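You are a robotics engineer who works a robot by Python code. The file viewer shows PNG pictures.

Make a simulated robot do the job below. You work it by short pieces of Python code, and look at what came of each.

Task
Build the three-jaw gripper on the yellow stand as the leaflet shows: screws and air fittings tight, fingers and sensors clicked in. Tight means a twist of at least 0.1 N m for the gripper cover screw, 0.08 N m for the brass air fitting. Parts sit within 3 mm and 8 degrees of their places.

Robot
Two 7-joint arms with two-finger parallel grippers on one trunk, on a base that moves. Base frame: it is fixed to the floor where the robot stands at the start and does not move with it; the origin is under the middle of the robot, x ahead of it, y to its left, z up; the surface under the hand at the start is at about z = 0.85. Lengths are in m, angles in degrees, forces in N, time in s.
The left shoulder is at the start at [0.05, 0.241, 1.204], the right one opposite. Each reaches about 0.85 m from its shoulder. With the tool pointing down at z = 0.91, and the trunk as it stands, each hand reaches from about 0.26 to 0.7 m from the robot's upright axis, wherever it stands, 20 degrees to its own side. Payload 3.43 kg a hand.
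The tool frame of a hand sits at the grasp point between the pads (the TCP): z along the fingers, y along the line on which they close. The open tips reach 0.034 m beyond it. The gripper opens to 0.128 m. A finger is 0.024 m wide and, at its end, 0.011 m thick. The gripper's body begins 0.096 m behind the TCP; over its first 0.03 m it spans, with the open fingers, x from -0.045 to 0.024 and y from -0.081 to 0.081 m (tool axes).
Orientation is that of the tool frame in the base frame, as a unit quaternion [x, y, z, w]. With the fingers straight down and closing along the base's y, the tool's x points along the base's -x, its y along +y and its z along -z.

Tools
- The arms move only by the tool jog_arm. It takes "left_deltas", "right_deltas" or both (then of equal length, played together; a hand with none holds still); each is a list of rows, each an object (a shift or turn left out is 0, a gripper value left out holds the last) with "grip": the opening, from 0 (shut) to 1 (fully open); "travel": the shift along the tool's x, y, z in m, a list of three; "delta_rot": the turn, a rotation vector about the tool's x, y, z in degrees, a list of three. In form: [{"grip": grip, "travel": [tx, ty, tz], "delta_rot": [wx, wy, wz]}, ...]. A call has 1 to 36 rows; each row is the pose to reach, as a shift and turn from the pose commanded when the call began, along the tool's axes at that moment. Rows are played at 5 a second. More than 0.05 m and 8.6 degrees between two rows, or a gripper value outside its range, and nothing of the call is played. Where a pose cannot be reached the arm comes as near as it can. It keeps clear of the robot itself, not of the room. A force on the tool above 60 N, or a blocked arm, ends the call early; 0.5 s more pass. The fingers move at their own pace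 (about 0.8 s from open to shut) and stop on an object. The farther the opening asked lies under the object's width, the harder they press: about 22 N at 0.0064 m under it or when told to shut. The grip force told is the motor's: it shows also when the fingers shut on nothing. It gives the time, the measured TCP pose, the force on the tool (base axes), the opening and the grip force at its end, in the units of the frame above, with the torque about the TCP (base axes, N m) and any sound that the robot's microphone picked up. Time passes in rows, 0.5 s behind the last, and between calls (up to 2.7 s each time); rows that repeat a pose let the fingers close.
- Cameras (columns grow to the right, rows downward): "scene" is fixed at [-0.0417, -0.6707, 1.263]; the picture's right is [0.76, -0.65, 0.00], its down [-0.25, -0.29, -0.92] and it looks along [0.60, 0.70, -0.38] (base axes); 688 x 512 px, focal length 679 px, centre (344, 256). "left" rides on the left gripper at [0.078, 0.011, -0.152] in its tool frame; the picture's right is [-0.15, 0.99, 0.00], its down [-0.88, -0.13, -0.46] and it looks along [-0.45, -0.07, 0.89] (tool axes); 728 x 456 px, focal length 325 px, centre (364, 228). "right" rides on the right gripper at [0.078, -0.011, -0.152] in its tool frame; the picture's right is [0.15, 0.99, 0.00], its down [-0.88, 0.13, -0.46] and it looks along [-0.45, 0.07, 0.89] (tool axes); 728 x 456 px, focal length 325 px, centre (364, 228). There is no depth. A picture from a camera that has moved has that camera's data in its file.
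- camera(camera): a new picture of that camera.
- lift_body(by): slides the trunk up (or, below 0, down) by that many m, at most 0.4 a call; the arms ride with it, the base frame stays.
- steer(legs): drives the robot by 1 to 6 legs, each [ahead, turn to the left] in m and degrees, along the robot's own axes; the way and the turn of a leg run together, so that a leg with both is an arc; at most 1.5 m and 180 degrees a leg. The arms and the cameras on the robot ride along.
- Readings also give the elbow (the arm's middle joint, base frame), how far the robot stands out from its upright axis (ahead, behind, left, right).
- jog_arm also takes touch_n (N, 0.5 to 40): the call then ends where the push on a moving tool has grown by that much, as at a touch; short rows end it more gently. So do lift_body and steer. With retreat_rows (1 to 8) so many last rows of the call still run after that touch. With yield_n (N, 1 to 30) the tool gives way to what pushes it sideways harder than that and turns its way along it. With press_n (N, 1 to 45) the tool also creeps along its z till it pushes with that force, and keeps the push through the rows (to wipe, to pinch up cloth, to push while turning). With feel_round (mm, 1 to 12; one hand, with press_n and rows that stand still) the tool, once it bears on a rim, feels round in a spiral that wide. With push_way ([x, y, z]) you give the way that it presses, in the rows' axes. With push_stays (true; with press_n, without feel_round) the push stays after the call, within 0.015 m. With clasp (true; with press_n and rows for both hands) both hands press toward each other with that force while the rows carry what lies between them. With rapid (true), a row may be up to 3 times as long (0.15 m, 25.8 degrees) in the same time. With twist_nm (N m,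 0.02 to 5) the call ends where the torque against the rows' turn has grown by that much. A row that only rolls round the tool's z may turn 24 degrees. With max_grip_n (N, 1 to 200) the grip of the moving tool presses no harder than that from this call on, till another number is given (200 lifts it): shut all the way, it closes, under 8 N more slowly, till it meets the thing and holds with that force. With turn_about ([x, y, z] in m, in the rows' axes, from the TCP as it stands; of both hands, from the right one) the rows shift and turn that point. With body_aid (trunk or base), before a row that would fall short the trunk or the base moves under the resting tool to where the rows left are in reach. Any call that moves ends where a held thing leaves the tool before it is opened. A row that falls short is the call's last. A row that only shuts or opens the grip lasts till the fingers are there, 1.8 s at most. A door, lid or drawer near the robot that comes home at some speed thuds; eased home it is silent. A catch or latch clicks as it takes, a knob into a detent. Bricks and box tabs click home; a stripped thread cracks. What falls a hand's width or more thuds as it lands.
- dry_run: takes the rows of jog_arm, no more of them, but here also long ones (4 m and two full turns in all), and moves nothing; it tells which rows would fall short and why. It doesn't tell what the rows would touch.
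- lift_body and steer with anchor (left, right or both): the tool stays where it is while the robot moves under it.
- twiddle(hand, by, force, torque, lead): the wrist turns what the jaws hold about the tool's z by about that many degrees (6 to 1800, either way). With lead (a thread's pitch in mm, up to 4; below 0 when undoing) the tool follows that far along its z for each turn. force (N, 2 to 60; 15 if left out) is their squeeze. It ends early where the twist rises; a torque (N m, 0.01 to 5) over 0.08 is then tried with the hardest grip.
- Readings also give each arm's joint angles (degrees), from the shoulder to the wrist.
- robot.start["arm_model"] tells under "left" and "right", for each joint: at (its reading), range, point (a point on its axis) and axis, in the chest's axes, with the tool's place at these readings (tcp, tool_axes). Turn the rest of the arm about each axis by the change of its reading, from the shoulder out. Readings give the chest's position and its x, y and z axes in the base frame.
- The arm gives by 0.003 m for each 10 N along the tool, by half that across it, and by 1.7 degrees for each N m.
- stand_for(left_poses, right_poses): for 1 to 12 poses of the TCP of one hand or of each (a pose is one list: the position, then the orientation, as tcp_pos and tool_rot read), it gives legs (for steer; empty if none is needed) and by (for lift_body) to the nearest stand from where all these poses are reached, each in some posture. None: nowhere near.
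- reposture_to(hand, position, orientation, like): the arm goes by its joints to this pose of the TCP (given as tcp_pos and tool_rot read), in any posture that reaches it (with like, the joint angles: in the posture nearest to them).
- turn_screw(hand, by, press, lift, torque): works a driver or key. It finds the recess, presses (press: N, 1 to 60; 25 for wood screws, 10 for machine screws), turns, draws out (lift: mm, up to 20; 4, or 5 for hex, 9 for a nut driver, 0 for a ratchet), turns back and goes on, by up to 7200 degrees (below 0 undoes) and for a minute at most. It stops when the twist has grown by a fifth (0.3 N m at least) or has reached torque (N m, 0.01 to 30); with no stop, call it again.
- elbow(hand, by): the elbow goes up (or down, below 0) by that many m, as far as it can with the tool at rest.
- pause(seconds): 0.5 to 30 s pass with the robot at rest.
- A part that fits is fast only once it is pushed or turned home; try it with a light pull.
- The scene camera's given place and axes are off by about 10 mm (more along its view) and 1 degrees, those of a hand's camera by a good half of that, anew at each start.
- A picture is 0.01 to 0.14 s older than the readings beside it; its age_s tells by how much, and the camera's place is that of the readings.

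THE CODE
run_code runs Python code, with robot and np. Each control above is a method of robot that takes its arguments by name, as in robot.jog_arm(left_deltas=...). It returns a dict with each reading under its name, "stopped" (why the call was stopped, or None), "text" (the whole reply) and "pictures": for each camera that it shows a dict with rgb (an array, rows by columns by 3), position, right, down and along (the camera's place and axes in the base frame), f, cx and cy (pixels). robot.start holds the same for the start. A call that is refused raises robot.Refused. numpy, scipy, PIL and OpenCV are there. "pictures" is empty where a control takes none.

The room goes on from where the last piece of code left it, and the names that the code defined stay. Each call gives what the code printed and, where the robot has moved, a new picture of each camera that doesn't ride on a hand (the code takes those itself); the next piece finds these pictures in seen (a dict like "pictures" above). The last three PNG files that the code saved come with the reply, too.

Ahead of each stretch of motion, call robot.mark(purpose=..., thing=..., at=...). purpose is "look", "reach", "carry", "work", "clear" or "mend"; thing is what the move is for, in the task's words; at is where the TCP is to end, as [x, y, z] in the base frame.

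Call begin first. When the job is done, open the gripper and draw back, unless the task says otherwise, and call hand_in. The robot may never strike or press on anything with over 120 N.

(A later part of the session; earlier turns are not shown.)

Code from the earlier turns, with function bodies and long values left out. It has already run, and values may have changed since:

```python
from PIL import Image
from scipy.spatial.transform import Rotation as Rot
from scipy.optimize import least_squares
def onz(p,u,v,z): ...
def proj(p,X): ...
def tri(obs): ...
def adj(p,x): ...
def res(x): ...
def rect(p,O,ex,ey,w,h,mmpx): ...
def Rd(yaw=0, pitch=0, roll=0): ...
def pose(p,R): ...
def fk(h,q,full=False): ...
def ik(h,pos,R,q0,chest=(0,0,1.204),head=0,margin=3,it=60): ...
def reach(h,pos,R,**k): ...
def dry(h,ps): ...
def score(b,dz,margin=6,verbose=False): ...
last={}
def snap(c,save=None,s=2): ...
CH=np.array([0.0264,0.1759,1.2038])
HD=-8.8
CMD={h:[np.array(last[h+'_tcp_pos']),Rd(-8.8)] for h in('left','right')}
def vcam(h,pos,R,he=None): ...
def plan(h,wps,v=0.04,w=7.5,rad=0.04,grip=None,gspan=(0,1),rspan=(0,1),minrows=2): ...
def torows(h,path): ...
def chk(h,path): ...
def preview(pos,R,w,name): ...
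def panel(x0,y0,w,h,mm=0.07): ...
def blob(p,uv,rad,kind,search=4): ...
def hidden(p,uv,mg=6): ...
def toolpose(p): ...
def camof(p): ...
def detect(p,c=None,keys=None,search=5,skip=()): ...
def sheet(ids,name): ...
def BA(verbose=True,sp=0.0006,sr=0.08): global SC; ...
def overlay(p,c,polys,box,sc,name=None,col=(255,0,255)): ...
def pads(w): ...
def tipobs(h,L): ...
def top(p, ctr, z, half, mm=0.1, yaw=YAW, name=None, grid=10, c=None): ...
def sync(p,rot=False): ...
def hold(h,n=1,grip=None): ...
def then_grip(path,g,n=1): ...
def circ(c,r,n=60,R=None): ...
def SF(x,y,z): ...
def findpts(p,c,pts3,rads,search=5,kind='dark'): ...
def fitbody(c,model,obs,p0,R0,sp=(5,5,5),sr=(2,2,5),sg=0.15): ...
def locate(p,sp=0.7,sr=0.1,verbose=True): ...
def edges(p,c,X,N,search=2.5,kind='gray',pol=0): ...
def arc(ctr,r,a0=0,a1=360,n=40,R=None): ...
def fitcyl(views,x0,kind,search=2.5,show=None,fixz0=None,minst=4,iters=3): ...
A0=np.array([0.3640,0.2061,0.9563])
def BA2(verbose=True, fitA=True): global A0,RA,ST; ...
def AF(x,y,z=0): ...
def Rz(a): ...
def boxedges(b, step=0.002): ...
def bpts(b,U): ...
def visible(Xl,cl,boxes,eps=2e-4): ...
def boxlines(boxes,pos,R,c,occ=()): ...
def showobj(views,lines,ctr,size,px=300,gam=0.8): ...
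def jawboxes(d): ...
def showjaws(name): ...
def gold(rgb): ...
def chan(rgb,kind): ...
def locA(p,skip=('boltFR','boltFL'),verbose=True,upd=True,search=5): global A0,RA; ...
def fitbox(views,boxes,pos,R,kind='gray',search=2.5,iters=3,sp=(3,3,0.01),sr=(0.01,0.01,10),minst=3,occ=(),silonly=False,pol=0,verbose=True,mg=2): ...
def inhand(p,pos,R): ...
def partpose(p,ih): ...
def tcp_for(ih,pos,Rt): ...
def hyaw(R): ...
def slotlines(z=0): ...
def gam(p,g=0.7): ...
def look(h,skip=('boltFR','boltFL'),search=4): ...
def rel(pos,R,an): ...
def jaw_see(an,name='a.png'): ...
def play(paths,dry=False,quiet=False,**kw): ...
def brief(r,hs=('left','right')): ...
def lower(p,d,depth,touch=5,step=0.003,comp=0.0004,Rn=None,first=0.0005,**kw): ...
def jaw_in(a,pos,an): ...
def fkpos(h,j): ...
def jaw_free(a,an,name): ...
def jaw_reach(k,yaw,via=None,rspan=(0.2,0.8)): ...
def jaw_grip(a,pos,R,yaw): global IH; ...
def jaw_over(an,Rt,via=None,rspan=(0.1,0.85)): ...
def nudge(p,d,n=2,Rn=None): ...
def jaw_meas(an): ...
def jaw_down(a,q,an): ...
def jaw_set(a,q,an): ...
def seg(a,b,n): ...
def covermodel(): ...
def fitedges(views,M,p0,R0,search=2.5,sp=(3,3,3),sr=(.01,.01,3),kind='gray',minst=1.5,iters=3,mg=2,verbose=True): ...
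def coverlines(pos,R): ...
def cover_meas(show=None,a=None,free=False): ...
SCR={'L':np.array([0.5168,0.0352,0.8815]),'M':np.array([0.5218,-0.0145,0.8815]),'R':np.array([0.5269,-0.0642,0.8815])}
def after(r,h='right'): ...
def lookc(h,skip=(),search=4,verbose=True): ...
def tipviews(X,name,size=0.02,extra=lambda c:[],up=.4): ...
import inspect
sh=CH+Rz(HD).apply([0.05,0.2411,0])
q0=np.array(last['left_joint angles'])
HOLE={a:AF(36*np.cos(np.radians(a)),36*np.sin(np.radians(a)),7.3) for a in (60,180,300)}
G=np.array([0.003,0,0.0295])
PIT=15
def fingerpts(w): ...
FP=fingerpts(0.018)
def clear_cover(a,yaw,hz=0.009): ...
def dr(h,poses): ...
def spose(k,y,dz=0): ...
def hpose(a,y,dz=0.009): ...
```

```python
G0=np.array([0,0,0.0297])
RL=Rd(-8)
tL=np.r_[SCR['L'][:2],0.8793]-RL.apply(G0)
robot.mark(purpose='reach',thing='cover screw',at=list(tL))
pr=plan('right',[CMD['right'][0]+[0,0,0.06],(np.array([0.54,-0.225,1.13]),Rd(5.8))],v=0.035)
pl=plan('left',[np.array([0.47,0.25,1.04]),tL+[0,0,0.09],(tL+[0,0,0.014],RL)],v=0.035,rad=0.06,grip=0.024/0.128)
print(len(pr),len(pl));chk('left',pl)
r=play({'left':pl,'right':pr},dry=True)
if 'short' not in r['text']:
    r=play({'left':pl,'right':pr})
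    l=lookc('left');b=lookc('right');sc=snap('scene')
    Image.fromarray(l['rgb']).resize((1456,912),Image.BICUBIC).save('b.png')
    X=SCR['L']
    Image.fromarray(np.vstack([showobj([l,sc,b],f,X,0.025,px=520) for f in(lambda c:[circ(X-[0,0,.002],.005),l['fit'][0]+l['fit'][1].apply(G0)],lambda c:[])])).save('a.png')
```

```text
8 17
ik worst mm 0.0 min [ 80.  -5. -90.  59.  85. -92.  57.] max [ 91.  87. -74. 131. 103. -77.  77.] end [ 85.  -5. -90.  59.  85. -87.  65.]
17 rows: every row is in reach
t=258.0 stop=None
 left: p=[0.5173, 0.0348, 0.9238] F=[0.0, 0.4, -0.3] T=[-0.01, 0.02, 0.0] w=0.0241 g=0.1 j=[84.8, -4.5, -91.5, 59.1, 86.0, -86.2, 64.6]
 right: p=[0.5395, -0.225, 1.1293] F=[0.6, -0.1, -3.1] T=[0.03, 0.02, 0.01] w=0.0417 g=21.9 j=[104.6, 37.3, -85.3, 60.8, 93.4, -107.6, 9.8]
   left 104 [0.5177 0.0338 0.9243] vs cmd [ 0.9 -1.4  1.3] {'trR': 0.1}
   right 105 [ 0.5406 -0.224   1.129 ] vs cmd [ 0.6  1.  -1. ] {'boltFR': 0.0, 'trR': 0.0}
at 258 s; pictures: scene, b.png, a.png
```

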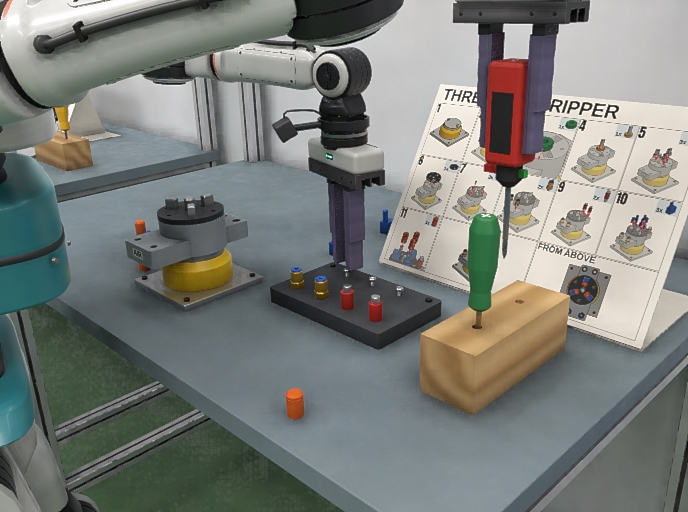

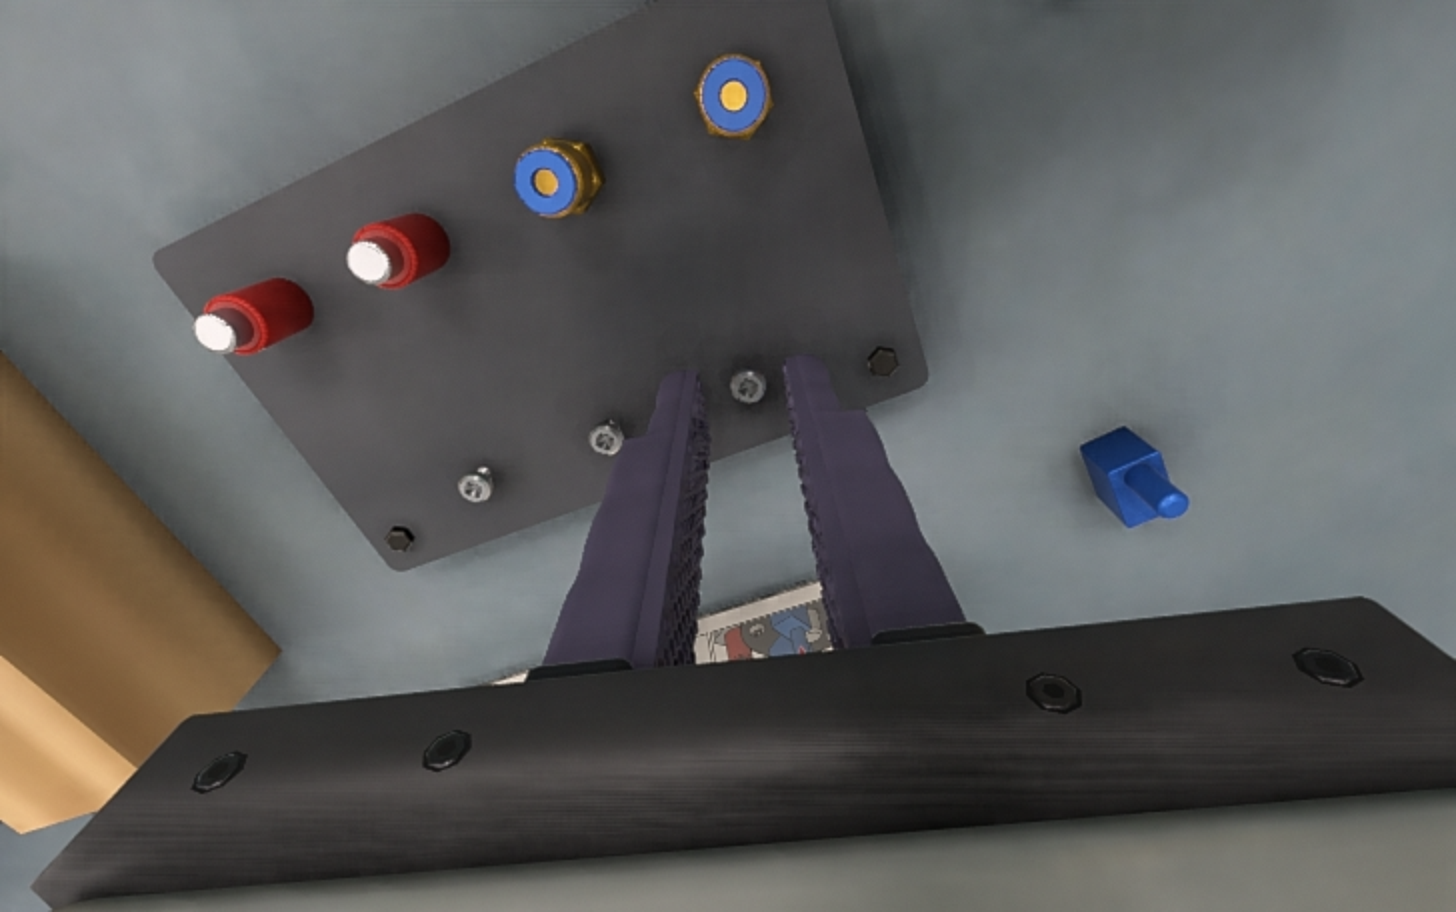

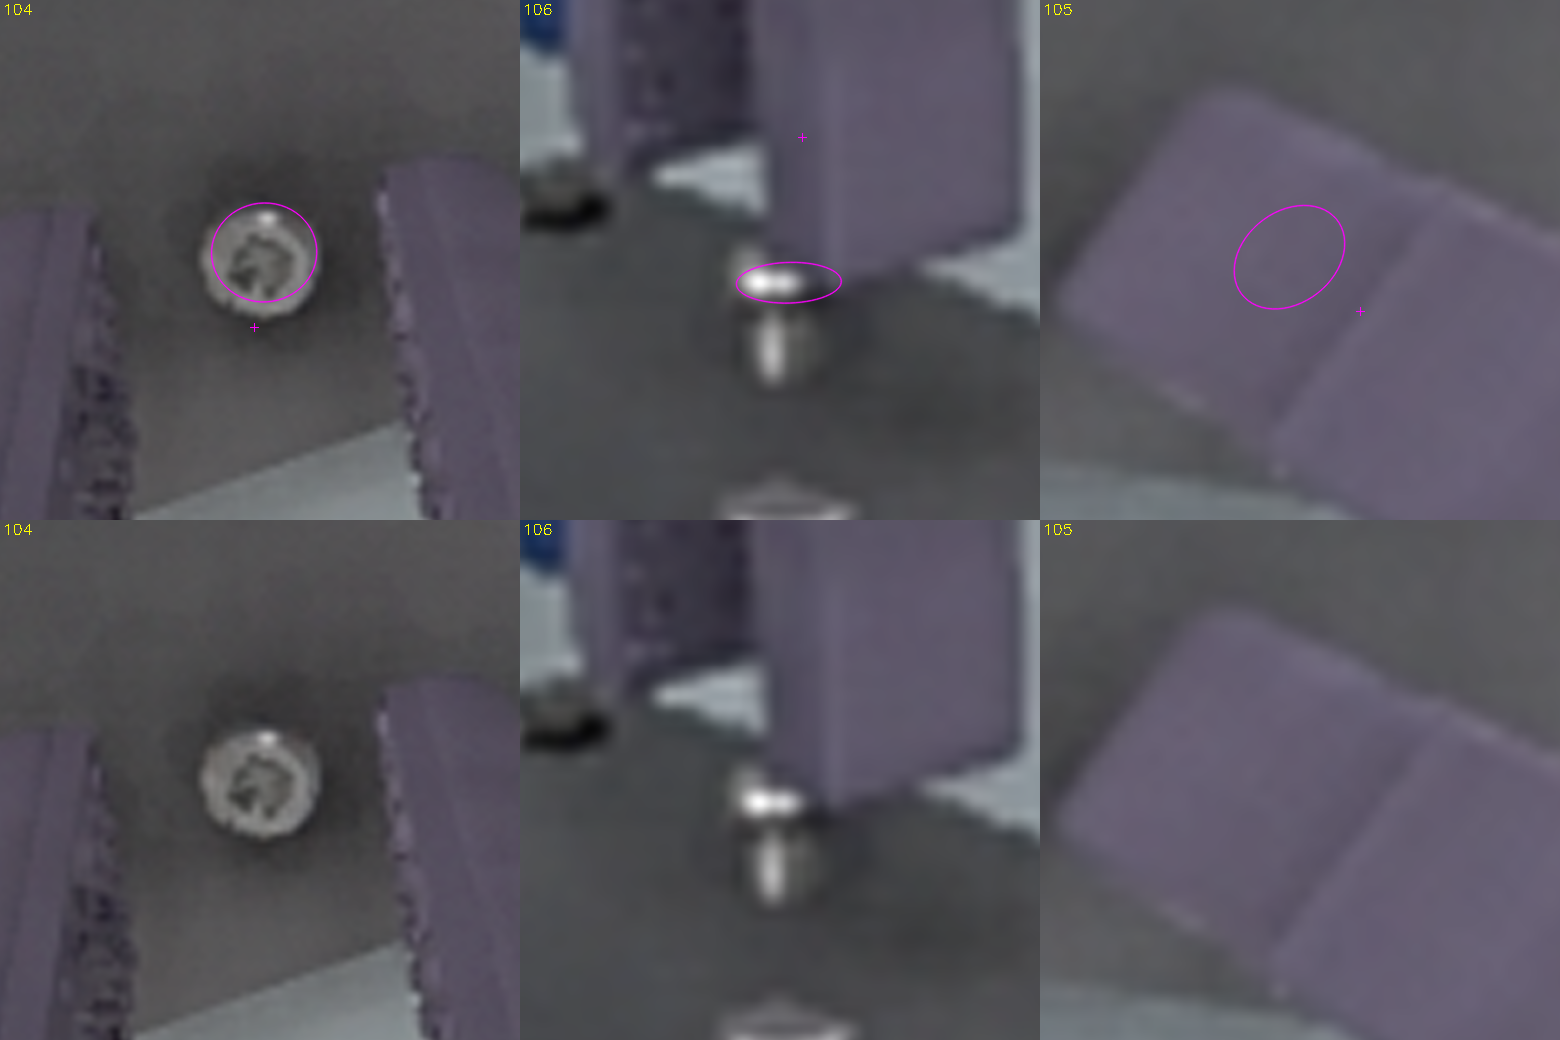

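```python
def headfit(p,X,r=0.0055,kind='gray',search=2.5,pol=-1):
    # fit a level circle (centre xy, radius) at height X[2]
    c=camof(p);x=np.r_[X[:2],r];t=np.linspace(0,2*np.pi,40,endpoint=False);o=np.stack([np.cos(t),np.sin(t),0*t],1);T=np.stack([-np.sin(t),np.cos(t),0*t],1)
    for it in range(3):
        uv,n,st=edges(p,c,np.r_[x[:2],X[2]]+x[2]*o,(o,T),search if it==0 else 1.3,kind,pol);m=st>4
        s=least_squares(lambda y:((proj(c,np.r_[y[:2]/1000,X[2]]+y[2]/1000*o[m])-uv[m])*n[m]).sum(1),x*1000,loss='soft_l1',f_scale=.3);x=s.x/1000
    return np.r_[x[:2],X[2]],x[2],m.sum(),float(np.sqrt(np.mean(s.fun**2)))
for k in 'LMR':print(k,headfit(l,SCR[k]-[0,0,.002]),SCR[k])
print(l['fit'][0]+l['fit'][1].apply(G0), np.degrees((l['fit'][1]*RL.inv()).as_rotvec()))
```

```text
L (array([0.5177, 0.0347, 0.8795]), np.float64(0.005462149522286923), np.int64(38), 0.35832085521852813) [0.5168 0.0352 0.8815]
M (array([ 0.5232, -0.0155,  0.8795]), np.float64(0.005221939586583738), np.int64(38), 0.4033184078434471) [ 0.5218 -0.0145  0.8815]
R (array([ 0.5281, -0.0661,  0.8795]), np.float64(0.00531260009458971), np.int64(40), 0.2551917008770598) [ 0.5269 -0.0642  0.8815]
[0.5178 0.0338 0.8946] [-0.1654 -0.1241  0.0819]
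at 258 s; pictures: none, as the robot has not moved
```

```python
h='left'
sync(l);p0=CMD[h][0].copy();t=p0+[0,0.0009,-0.0156]
path=plan(h,[t],v=0.006,minrows=3)
path=then_grip(path,0.0,2)
r=play({h:path})
l=lookc('left');sc=snap('scene')
w=last['left_gripper_width']
if 0.006<w<0.013:
    R1=Rd(2);t1=HOLE[180]+[0,0,0.036]-R1.apply(G0)
    robot.mark(purpose='carry',thing='cover screw',at=list(t1-[0,0,0.026]))
    sync(l);p0=CMD[h][0].copy()
    path=[(p0+[0,0,z],CMD[h][1],None) for z in(0.002,0.007,0.014)]
    CMD[h][0]=path[-1][0].copy()
    path+=plan(h,[p0+[0,0,0.10],np.array([0.41,0.11,1.05]),t1+[0,0,0.02],(t1,R1)],v=0.03,rad=0.05)
    CMD[h][0]=p0;chk(h,path)
    l0,sc0=l,sc
    r=play({h:path})
    l=lookc('left');sc=snap('scene')
    H=l['fit'][0]+l['fit'][1].apply(G0);print(H-HOLE[180])
    Image.fromarray(l['rgb']).resize((1456,912),Image.BICUBIC).save('b.png')
    Image.fromarray(np.vstack([showobj([l0,sc0],lambda c:[],SCR['L'],0.025,px=600),showobj([l,sc],lambda c:[H,circ(HOLE[180],.0032)],H-[0,0,.017],0.03,px=600)])).save('a.png')
```

```text
t=260.5 stop=None
 left: p=[0.5156, 0.0361, 0.9065] F=[0.6, 0.4, 0.3] T=[-0.01, 0.01, 0.01] w=0.0096 g=21.7 j=[83.1, -4.2, -92.2, 59.5, 84.8, -84.8, 64.9]
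   left 107 [0.5161 0.0351 0.9074] vs cmd [-1.6  0.4 -1.2] {'trR': 0.1}
ik worst mm 0.1 min [ 84.  -5. -92.  59.  85. -99.  65.] max [ 96.  28. -78. 128. 102. -86. 112.] end [ 94.  28. -80. 128. 100. -97. 112.]
t=264.4 stop=None
 left: p=[0.3265, 0.2041, 1.0292] F=[0.5, -0.4, -0.6] T=[0.02, -0.03, -0.01] w=0.0096 g=22.0 j=[93.0, 28.2, -79.1, 128.8, 99.8, -97.9, 112.1]
   left 109 [0.3264 0.2045 1.0294] vs cmd [-0.9  2.1 -3. ] {'boltNR': 0.1, 'boltNL': 0.0, 'or1': 0.0, 'trR': 0.1, 'AairL': 0.2, 'AairR': 0.1}
[-0.0009  0.0022  0.033 ]
at 264 s; pictures: scene, b.png, a.png
```

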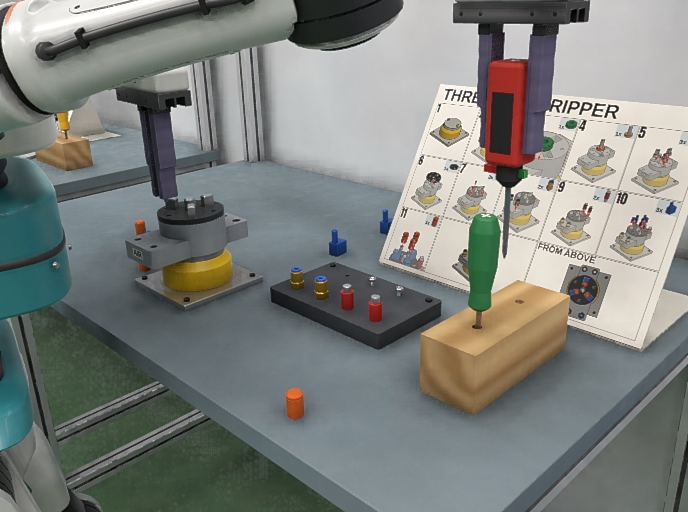

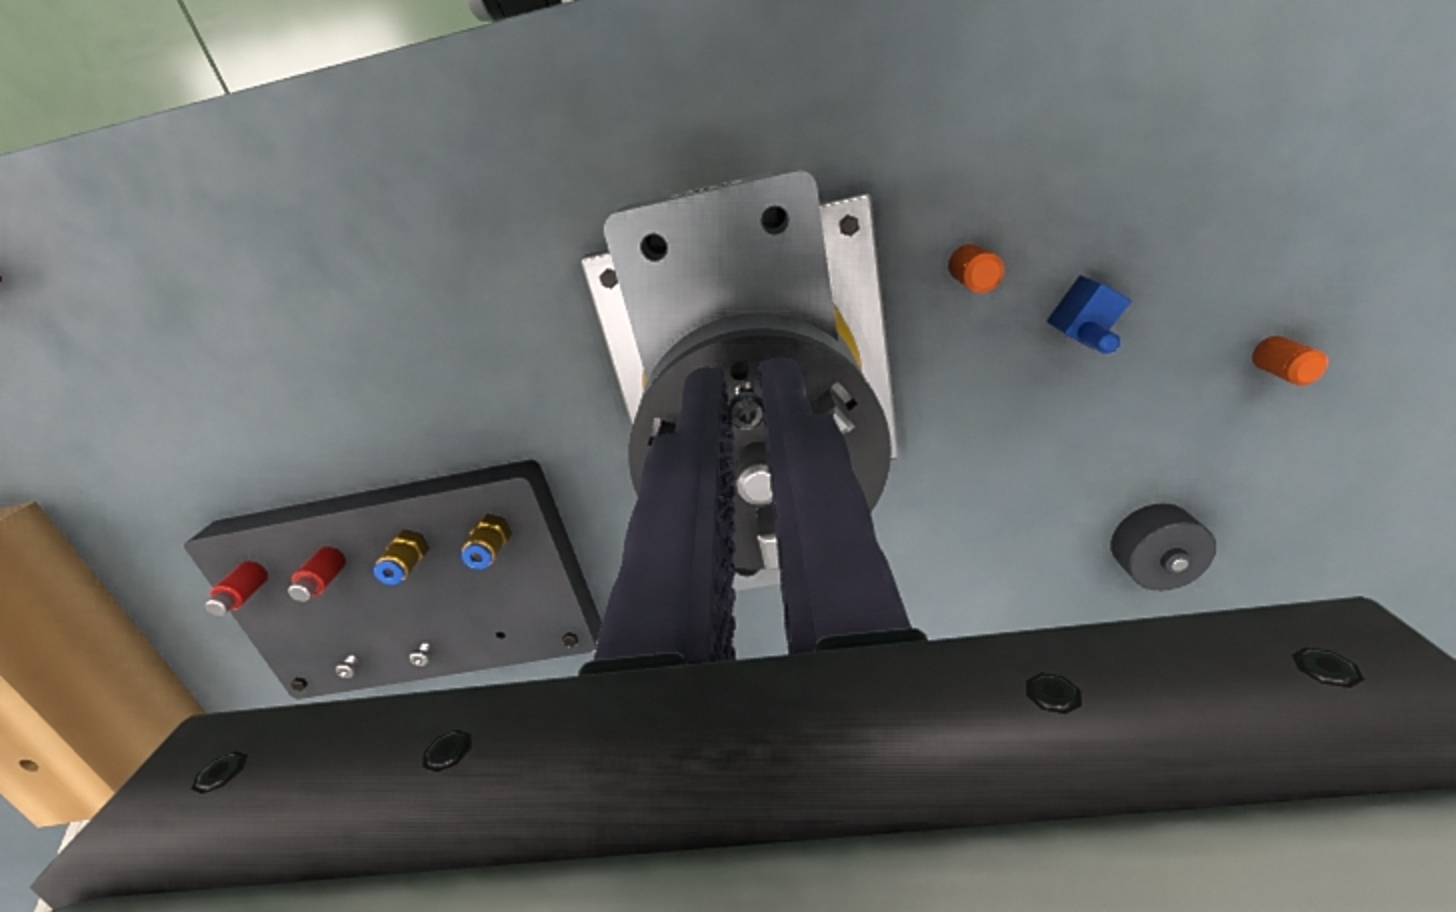

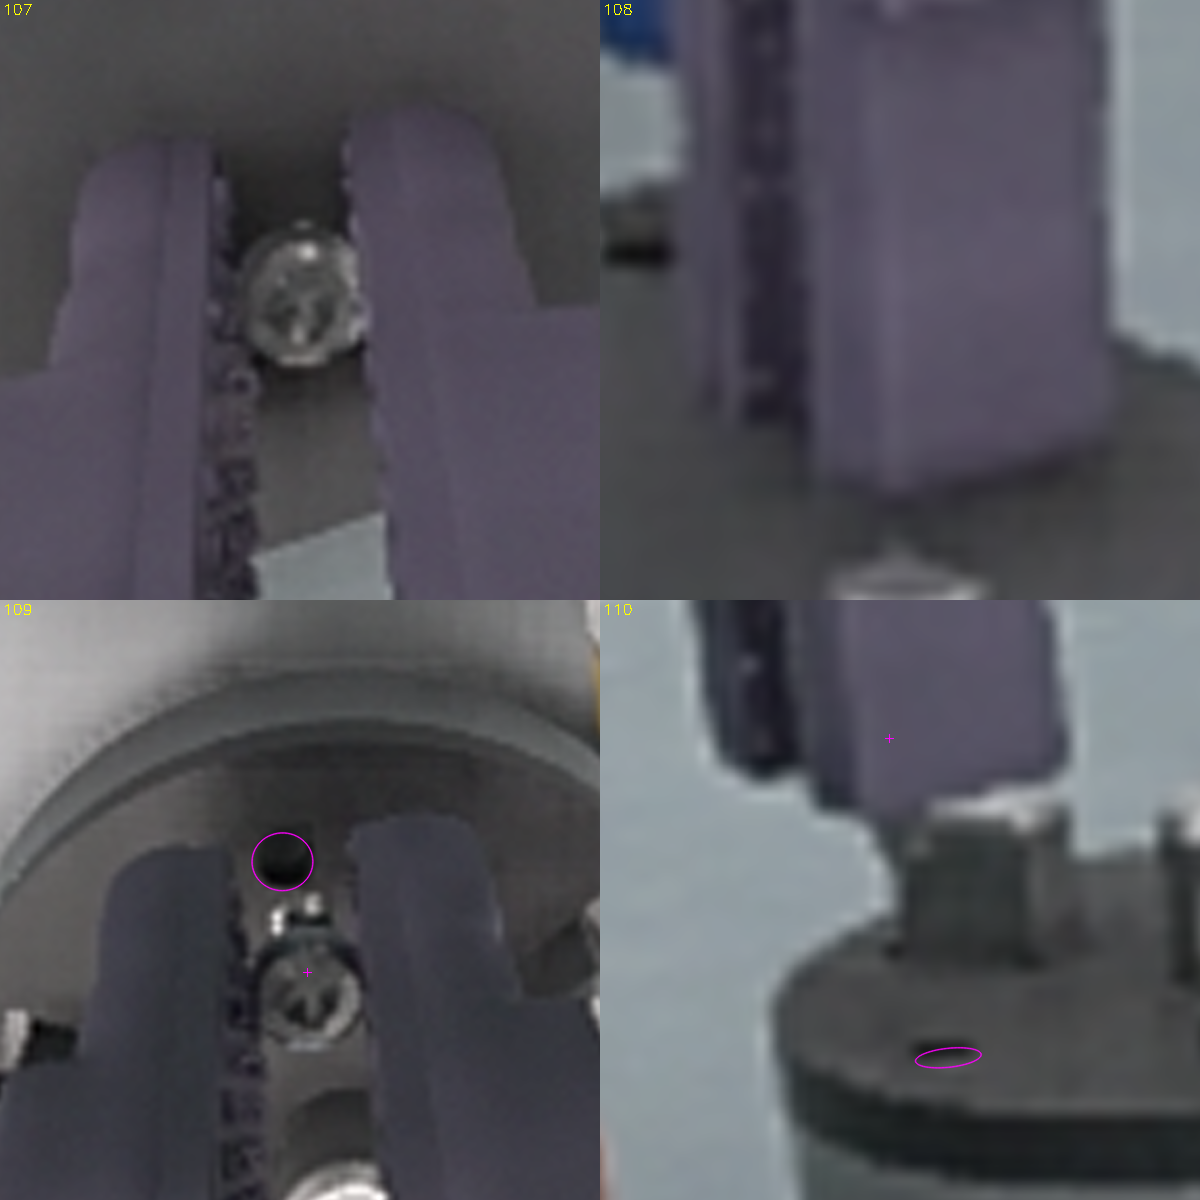

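```python
def avg(cam,n=4):
    ps=[snap(cam) for _ in range(n)];p=ps[-1];p['rgb']=np.uint8(np.clip(np.mean([q['rgb'].astype('f4') for q in ps],0)+.5,0,255));return p
sc=avg('scene',4)
la=avg('left',4);la['fit']=l['fit']
IHs=inhand(l0,np.array([0.5177,0.0347,0.8795]),Rot.identity());print(IHs[0])
Hc=l['fit'][0]+l['fit'][1].apply(IHs[0])
dif=dict(sc);dif['rgb']=np.uint8(np.clip(128+3*(sc['rgb'].astype('f4')-sc0['rgb']),0,255))
L=lambda c:[circ(Hc,.0053),circ(HOLE[180],.0032)]+[circ(Hc-[0,0,z],.0025) for z in (0.018,)]
Image.fromarray(np.vstack([showobj([la,sc,dif],f,Hc-[0,0,.017],0.022,px=600,gam=.6) for f in (L,lambda c:[])])).save('a.png')
```

```text
[-0.0016 -0.0001  0.0279]
at 264 s; pictures: a.png
```

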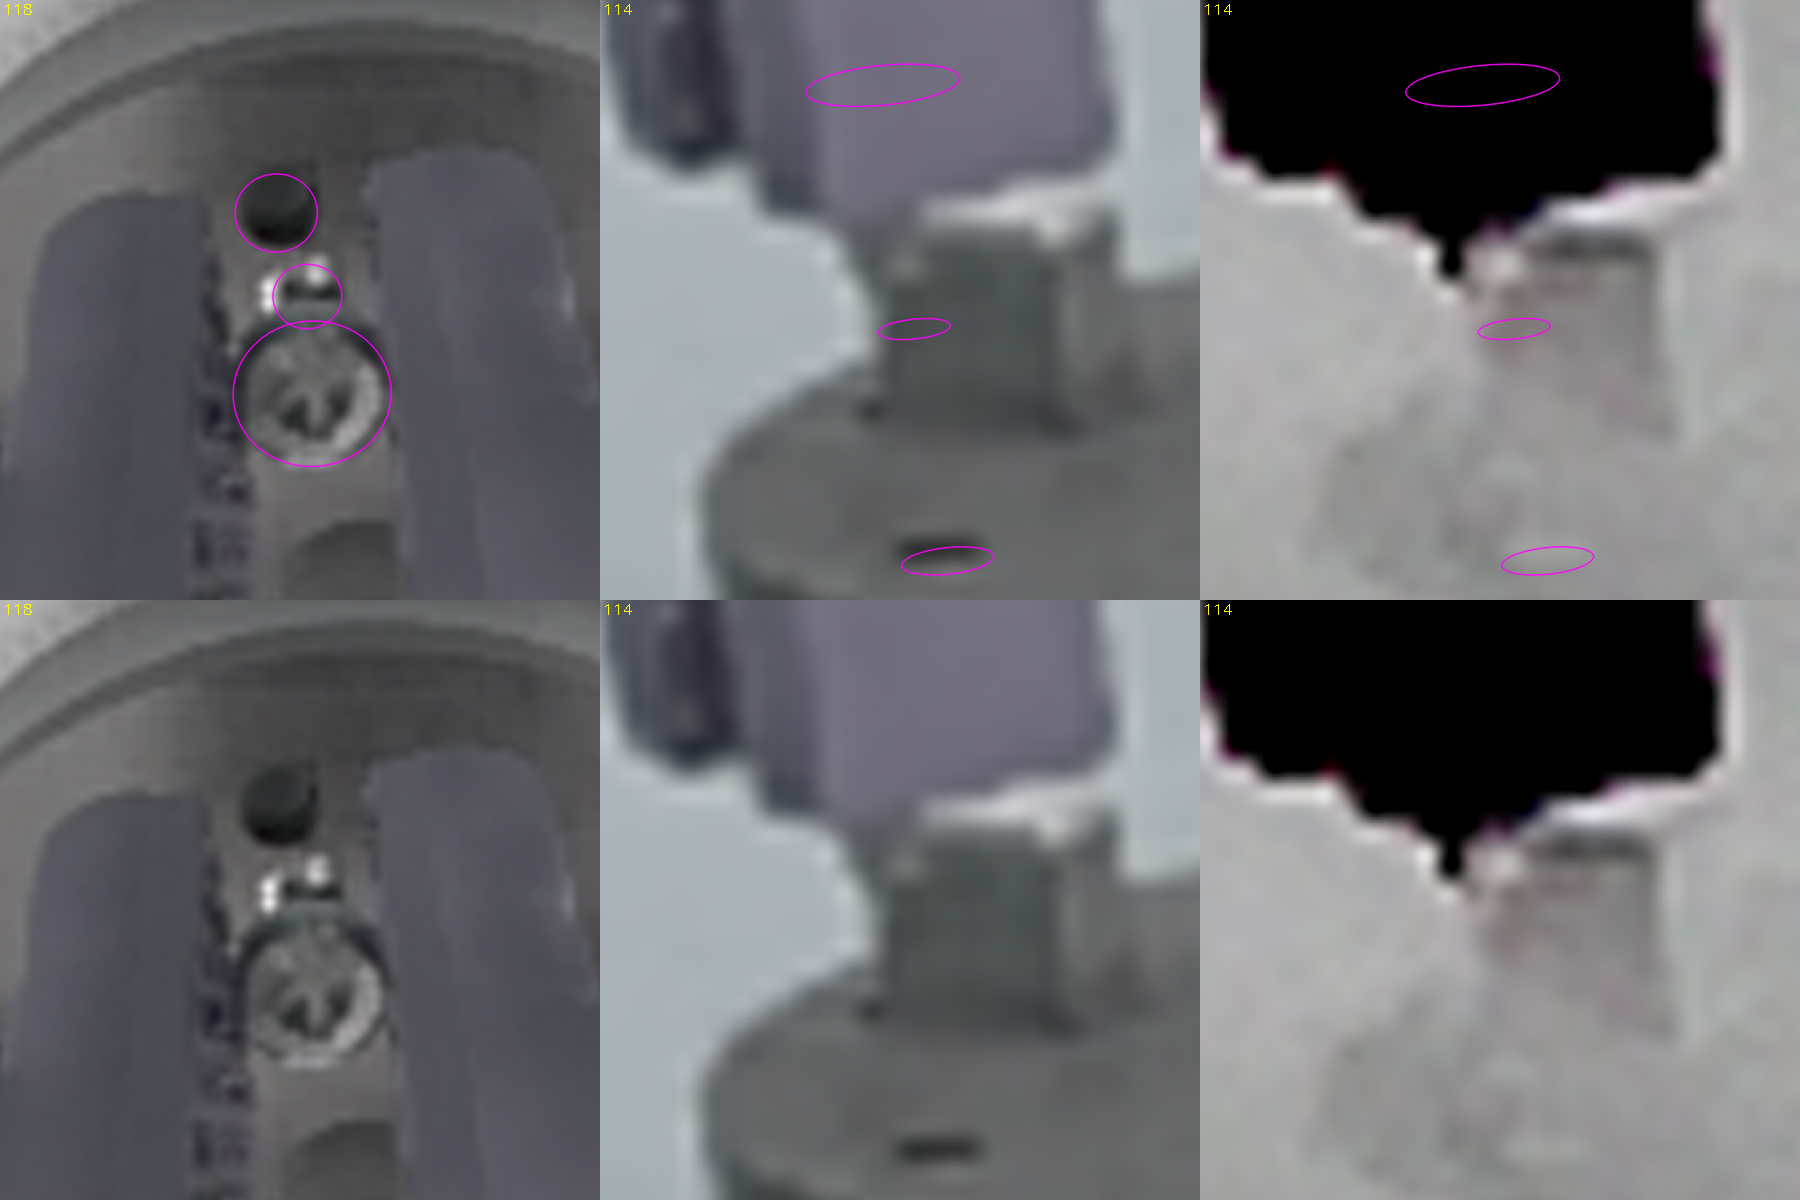

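```python
ST=np.array([-0.0004,0.0001,0.0433]);SH=IHs[0]
h='left';sync(l)
R1=Rd(2,3.5);t1=HOLE[180]+[0,0,0.004]-R1.apply(ST)
r=play({h:plan(h,[(t1,R1)],v=0.006,minrows=3)})
def sviews(a,name='a.png',ST=None,SH=None):
    l=lookc('left');la=avg('left',3);la['fit']=l['fit'];sc=avg('scene',3)
    T=l['fit'][0]+l['fit'][1].apply(ST);Hc=l['fit'][0]+l['fit'][1].apply(SH);print('tip-hole mm',np.round((T-HOLE[a])*1000,2))
    L=lambda c:[circ(Hc,.0053),circ(HOLE[a],.0032),circ(T,.0025)]
    Image.fromarray(np.vstack([showobj([la,sc],f,HOLE[a]+[0,0,.006],0.016,px=640,gam=.6) for f in (L,lambda c:[])])).save(name)
    return l,la,sc,T
l,la,sc,T=sviews(180,ST=ST,SH=SH)
```

```text
t=265.6 stop=None
 left: p=[0.3252, 0.2011, 1.0139] F=[-0.3, -0.6, 0.3] T=[-0.05, -0.01, -0.01] w=0.0096 g=21.5 j=[92.5, 26.8, -81.6, 131.2, 94.8, -97.2, 115.3]
   left 119 [0.3249 0.2016 1.0141] vs cmd [ 0.6 -0.6  0.2] {'boltNR': 0.1, 'boltNL': 0.1, 'or1': 0.2, 'trR': 0.0, 'AairL': 0.2, 'AairR': 0.3}
tip-hole mm [ 0.49 -0.53  4.19]
at 266 s; pictures: scene, a.png
```

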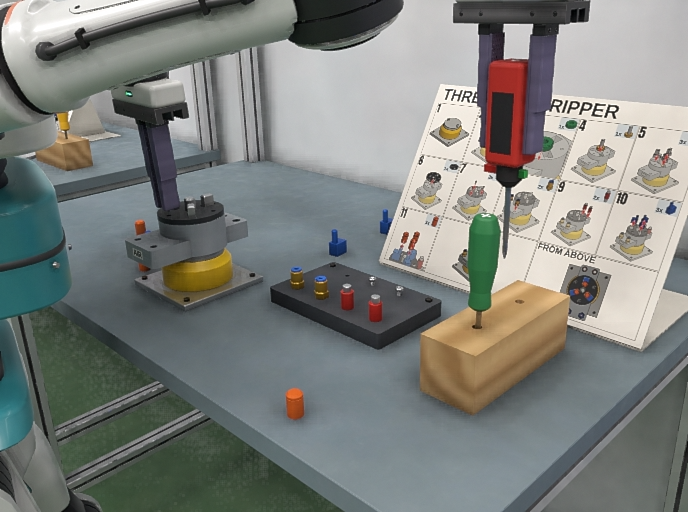

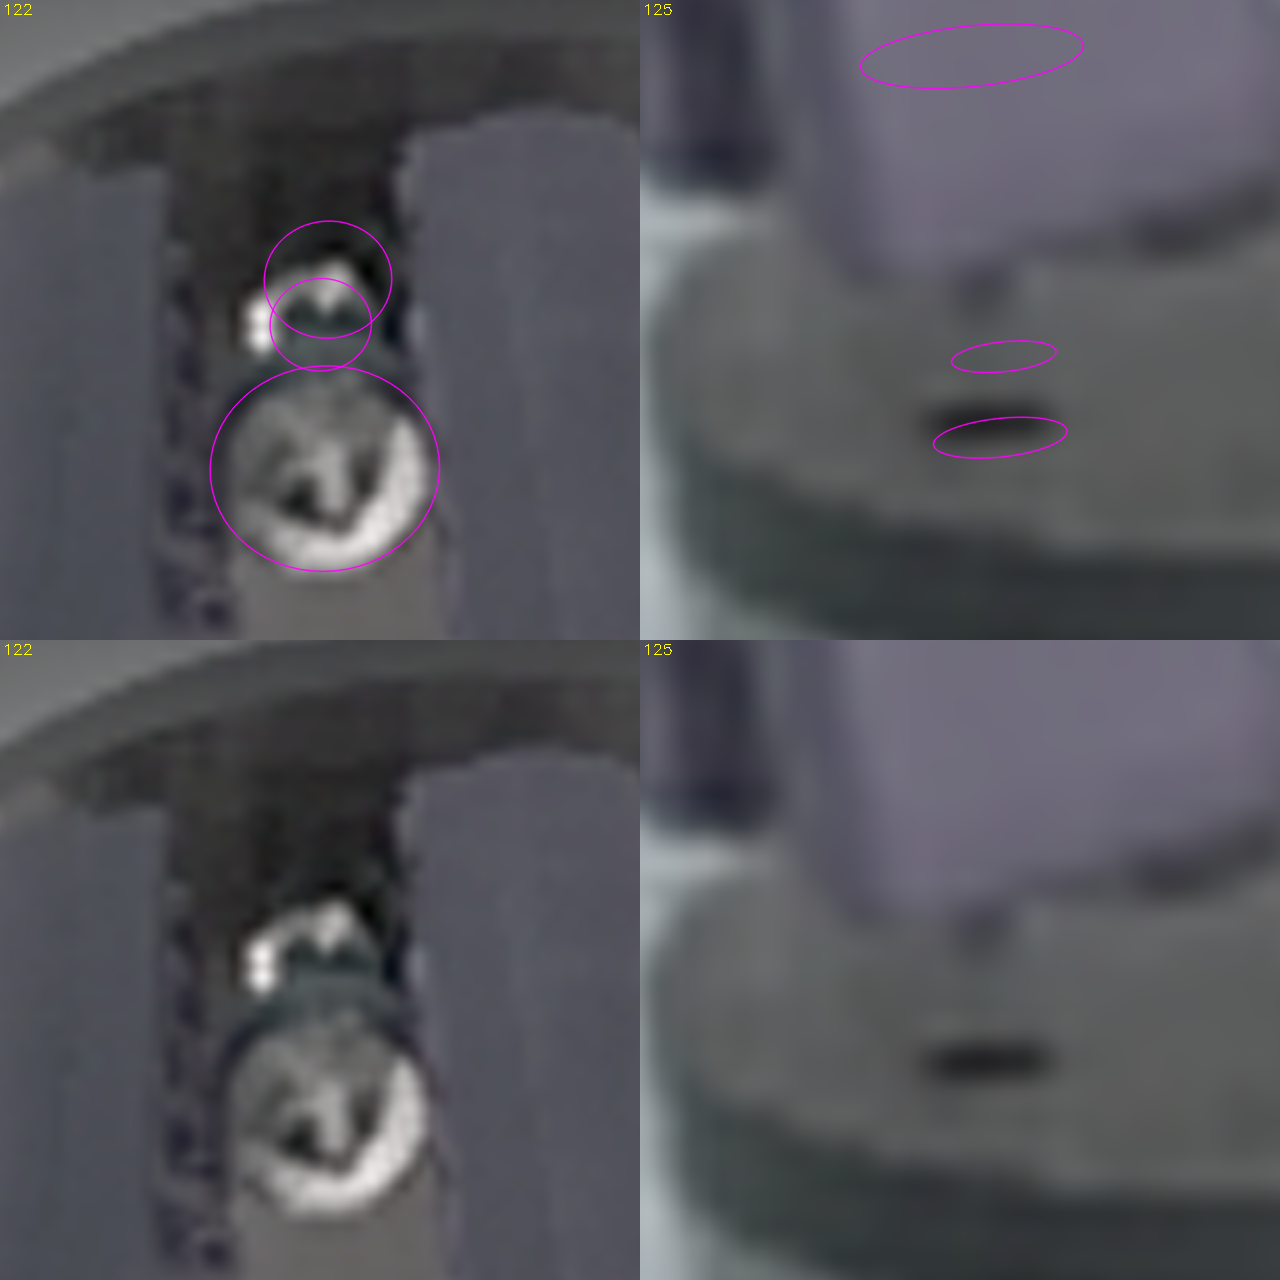

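```python
r=lower(l,[0.0003,0.00075],0.011,touch=3,step=0.0015,comp=0.0002)
l,la,sc,T=sviews(180,ST=ST,SH=SH)
```

```text
shift mm [0.3  0.75 0.  ]
t=267.6 stop=None
 left: p=[0.3255, 0.2012, 1.0038] F=[-0.3, 0.3, 0.1] T=[-0.02, -0.01, 0.01] w=0.0096 g=22.2 j=[91.3, 26.7, -82.9, 131.3, 92.8, -96.5, 115.3]
   left 126 [0.3252 0.2007 1.0036] vs cmd [-0.  -1.8  0.5] {'boltNR': 0.4, 'boltNL': 0.1, 'or1': 0.0, 'trR': 0.1, 'AairL': 0.1, 'AairR': 0.3}
tip-hole mm [ 0.8  -1.4  -6.36]
at 268 s; pictures: scene, a.png
```

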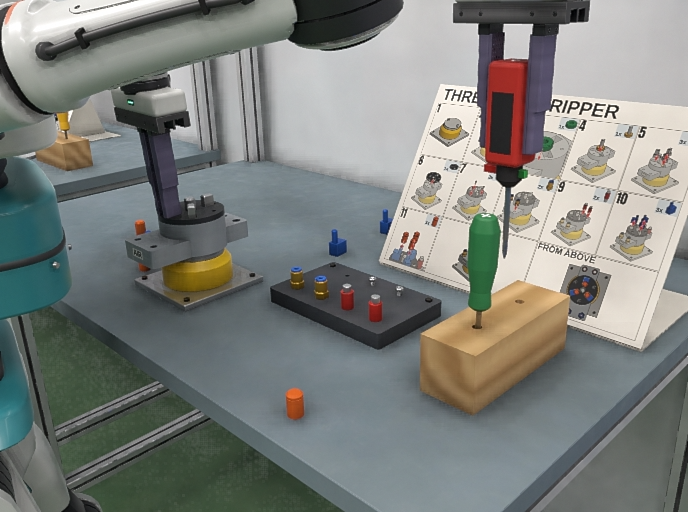

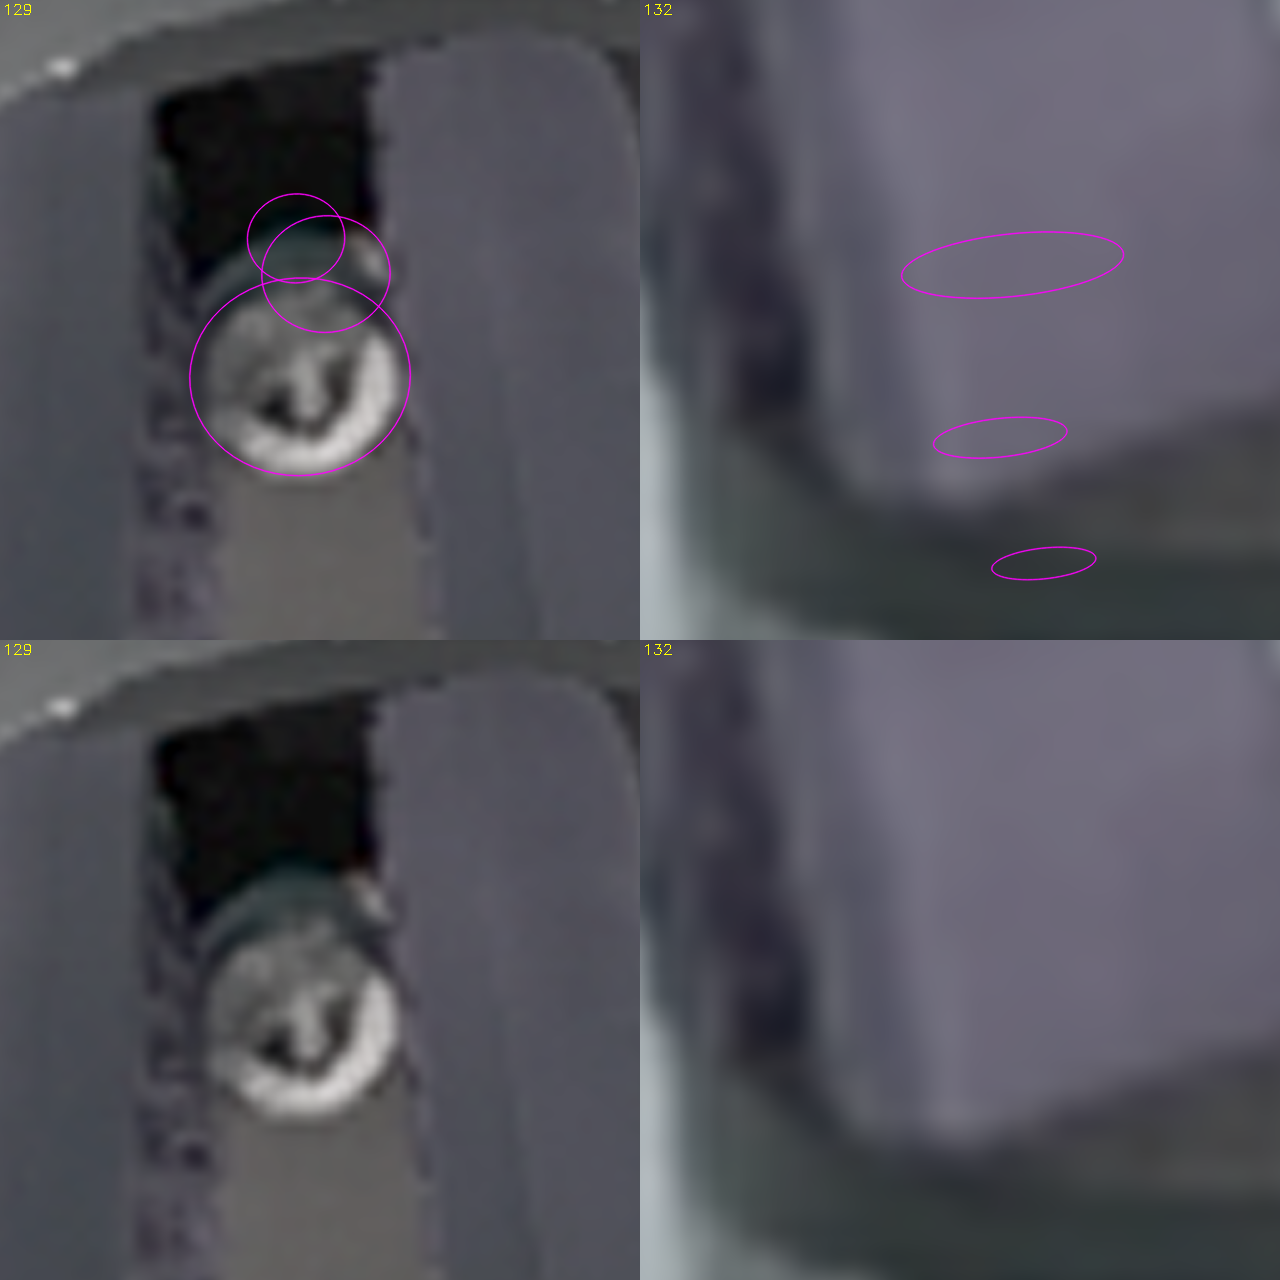

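```python
h='left';G1=np.array([0.002,0,0.0285])
def release_to(h,g,up,wps,final,grip2=None,v=0.03,rad=0.04,nopen=2,**kw):
    p0=CMD[h][0].copy();R0=CMD[h][1]
    path=hold(h,nopen,g)+[(p0+[0,0,z],R0,None) for z in up]
    CMD[h][0]=path[-1][0].copy()
    path+=plan(h,wps+[final],v=v,rad=rad,grip=grip2,gspan=(0.3,1),**kw)
    CMD[h][0]=p0;return path
RM=Rd(-48,10);XM=np.array([0.5232,-0.0155,0.8795]);tM=XM-RM.apply(G1)
robot.mark(purpose='reach',thing='cover screw',at=list(tM))
sync(l);p0=CMD[h][0].copy()
path=release_to(h,0.0165/0.128,(0.003,0.010,0.02),[p0+[0,0,0.05],np.array([0.45,0.07,1.03]),tM+[0,0,0.06]],(tM+[0,0,0.013],RM),grip2=0.023/0.128)
chk(h,path);r=play({h:path},dry=True)
if 'short' not in r['text']:
    r=play({h:path})
    l=lookc('left');sc=avg('scene',3)
    Image.fromarray(l['rgb']).resize((1456,912),Image.BICUBIC).save('b.png')
    X=headfit(l,XM);print(X);Gp=l['fit'][0]+l['fit'][1].apply(G1);print('grasp pt - head',np.round((Gp-X[0])*1000,1))
    Image.fromarray(np.hstack([showobj([l],lambda c:[circ(X[0],X[1]),Gp],XM,0.025,px=600),showobj([sc],lambda c:[circ(HOLE[180]+[0,0,z],.005) for z in(0,.01)],HOLE[180]+[0,0,.006],0.016,px=600),showobj([sc],lambda c:[],HOLE[180]+[0,0,.006],0.016,px=600)])).save('a.png')
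```

```text
ik worst mm 0.0 min [ 83.  -7. -90.  61.  79. -99.  29.] max [ 96.  26. -78. 131.  99. -79. 116.] end [ 83.  -7. -90.  61.  79. -79.  29.]
21 rows: every row is in reach
t=272.7 stop=None
 left: p=[0.5207, -0.0132, 0.9235] F=[-0.1, 0.3, 0.4] T=[0.0, 0.0, 0.01] w=0.0224 g=0.2 j=[84.2, -6.6, -90.3, 60.8, 80.1, -78.8, 28.8]
   left 133 [ 0.5213 -0.0134  0.9232] vs cmd [ 0.  -0.1  2.3] {}
(array([ 0.5226, -0.0156,  0.8795]), np.float64(0.004626724072986329), np.int64(36), 0.3580927024957142)
grasp pt - head [ 0.6  0.1 15.3]
at 273 s; pictures: scene, b.png, a.png
```

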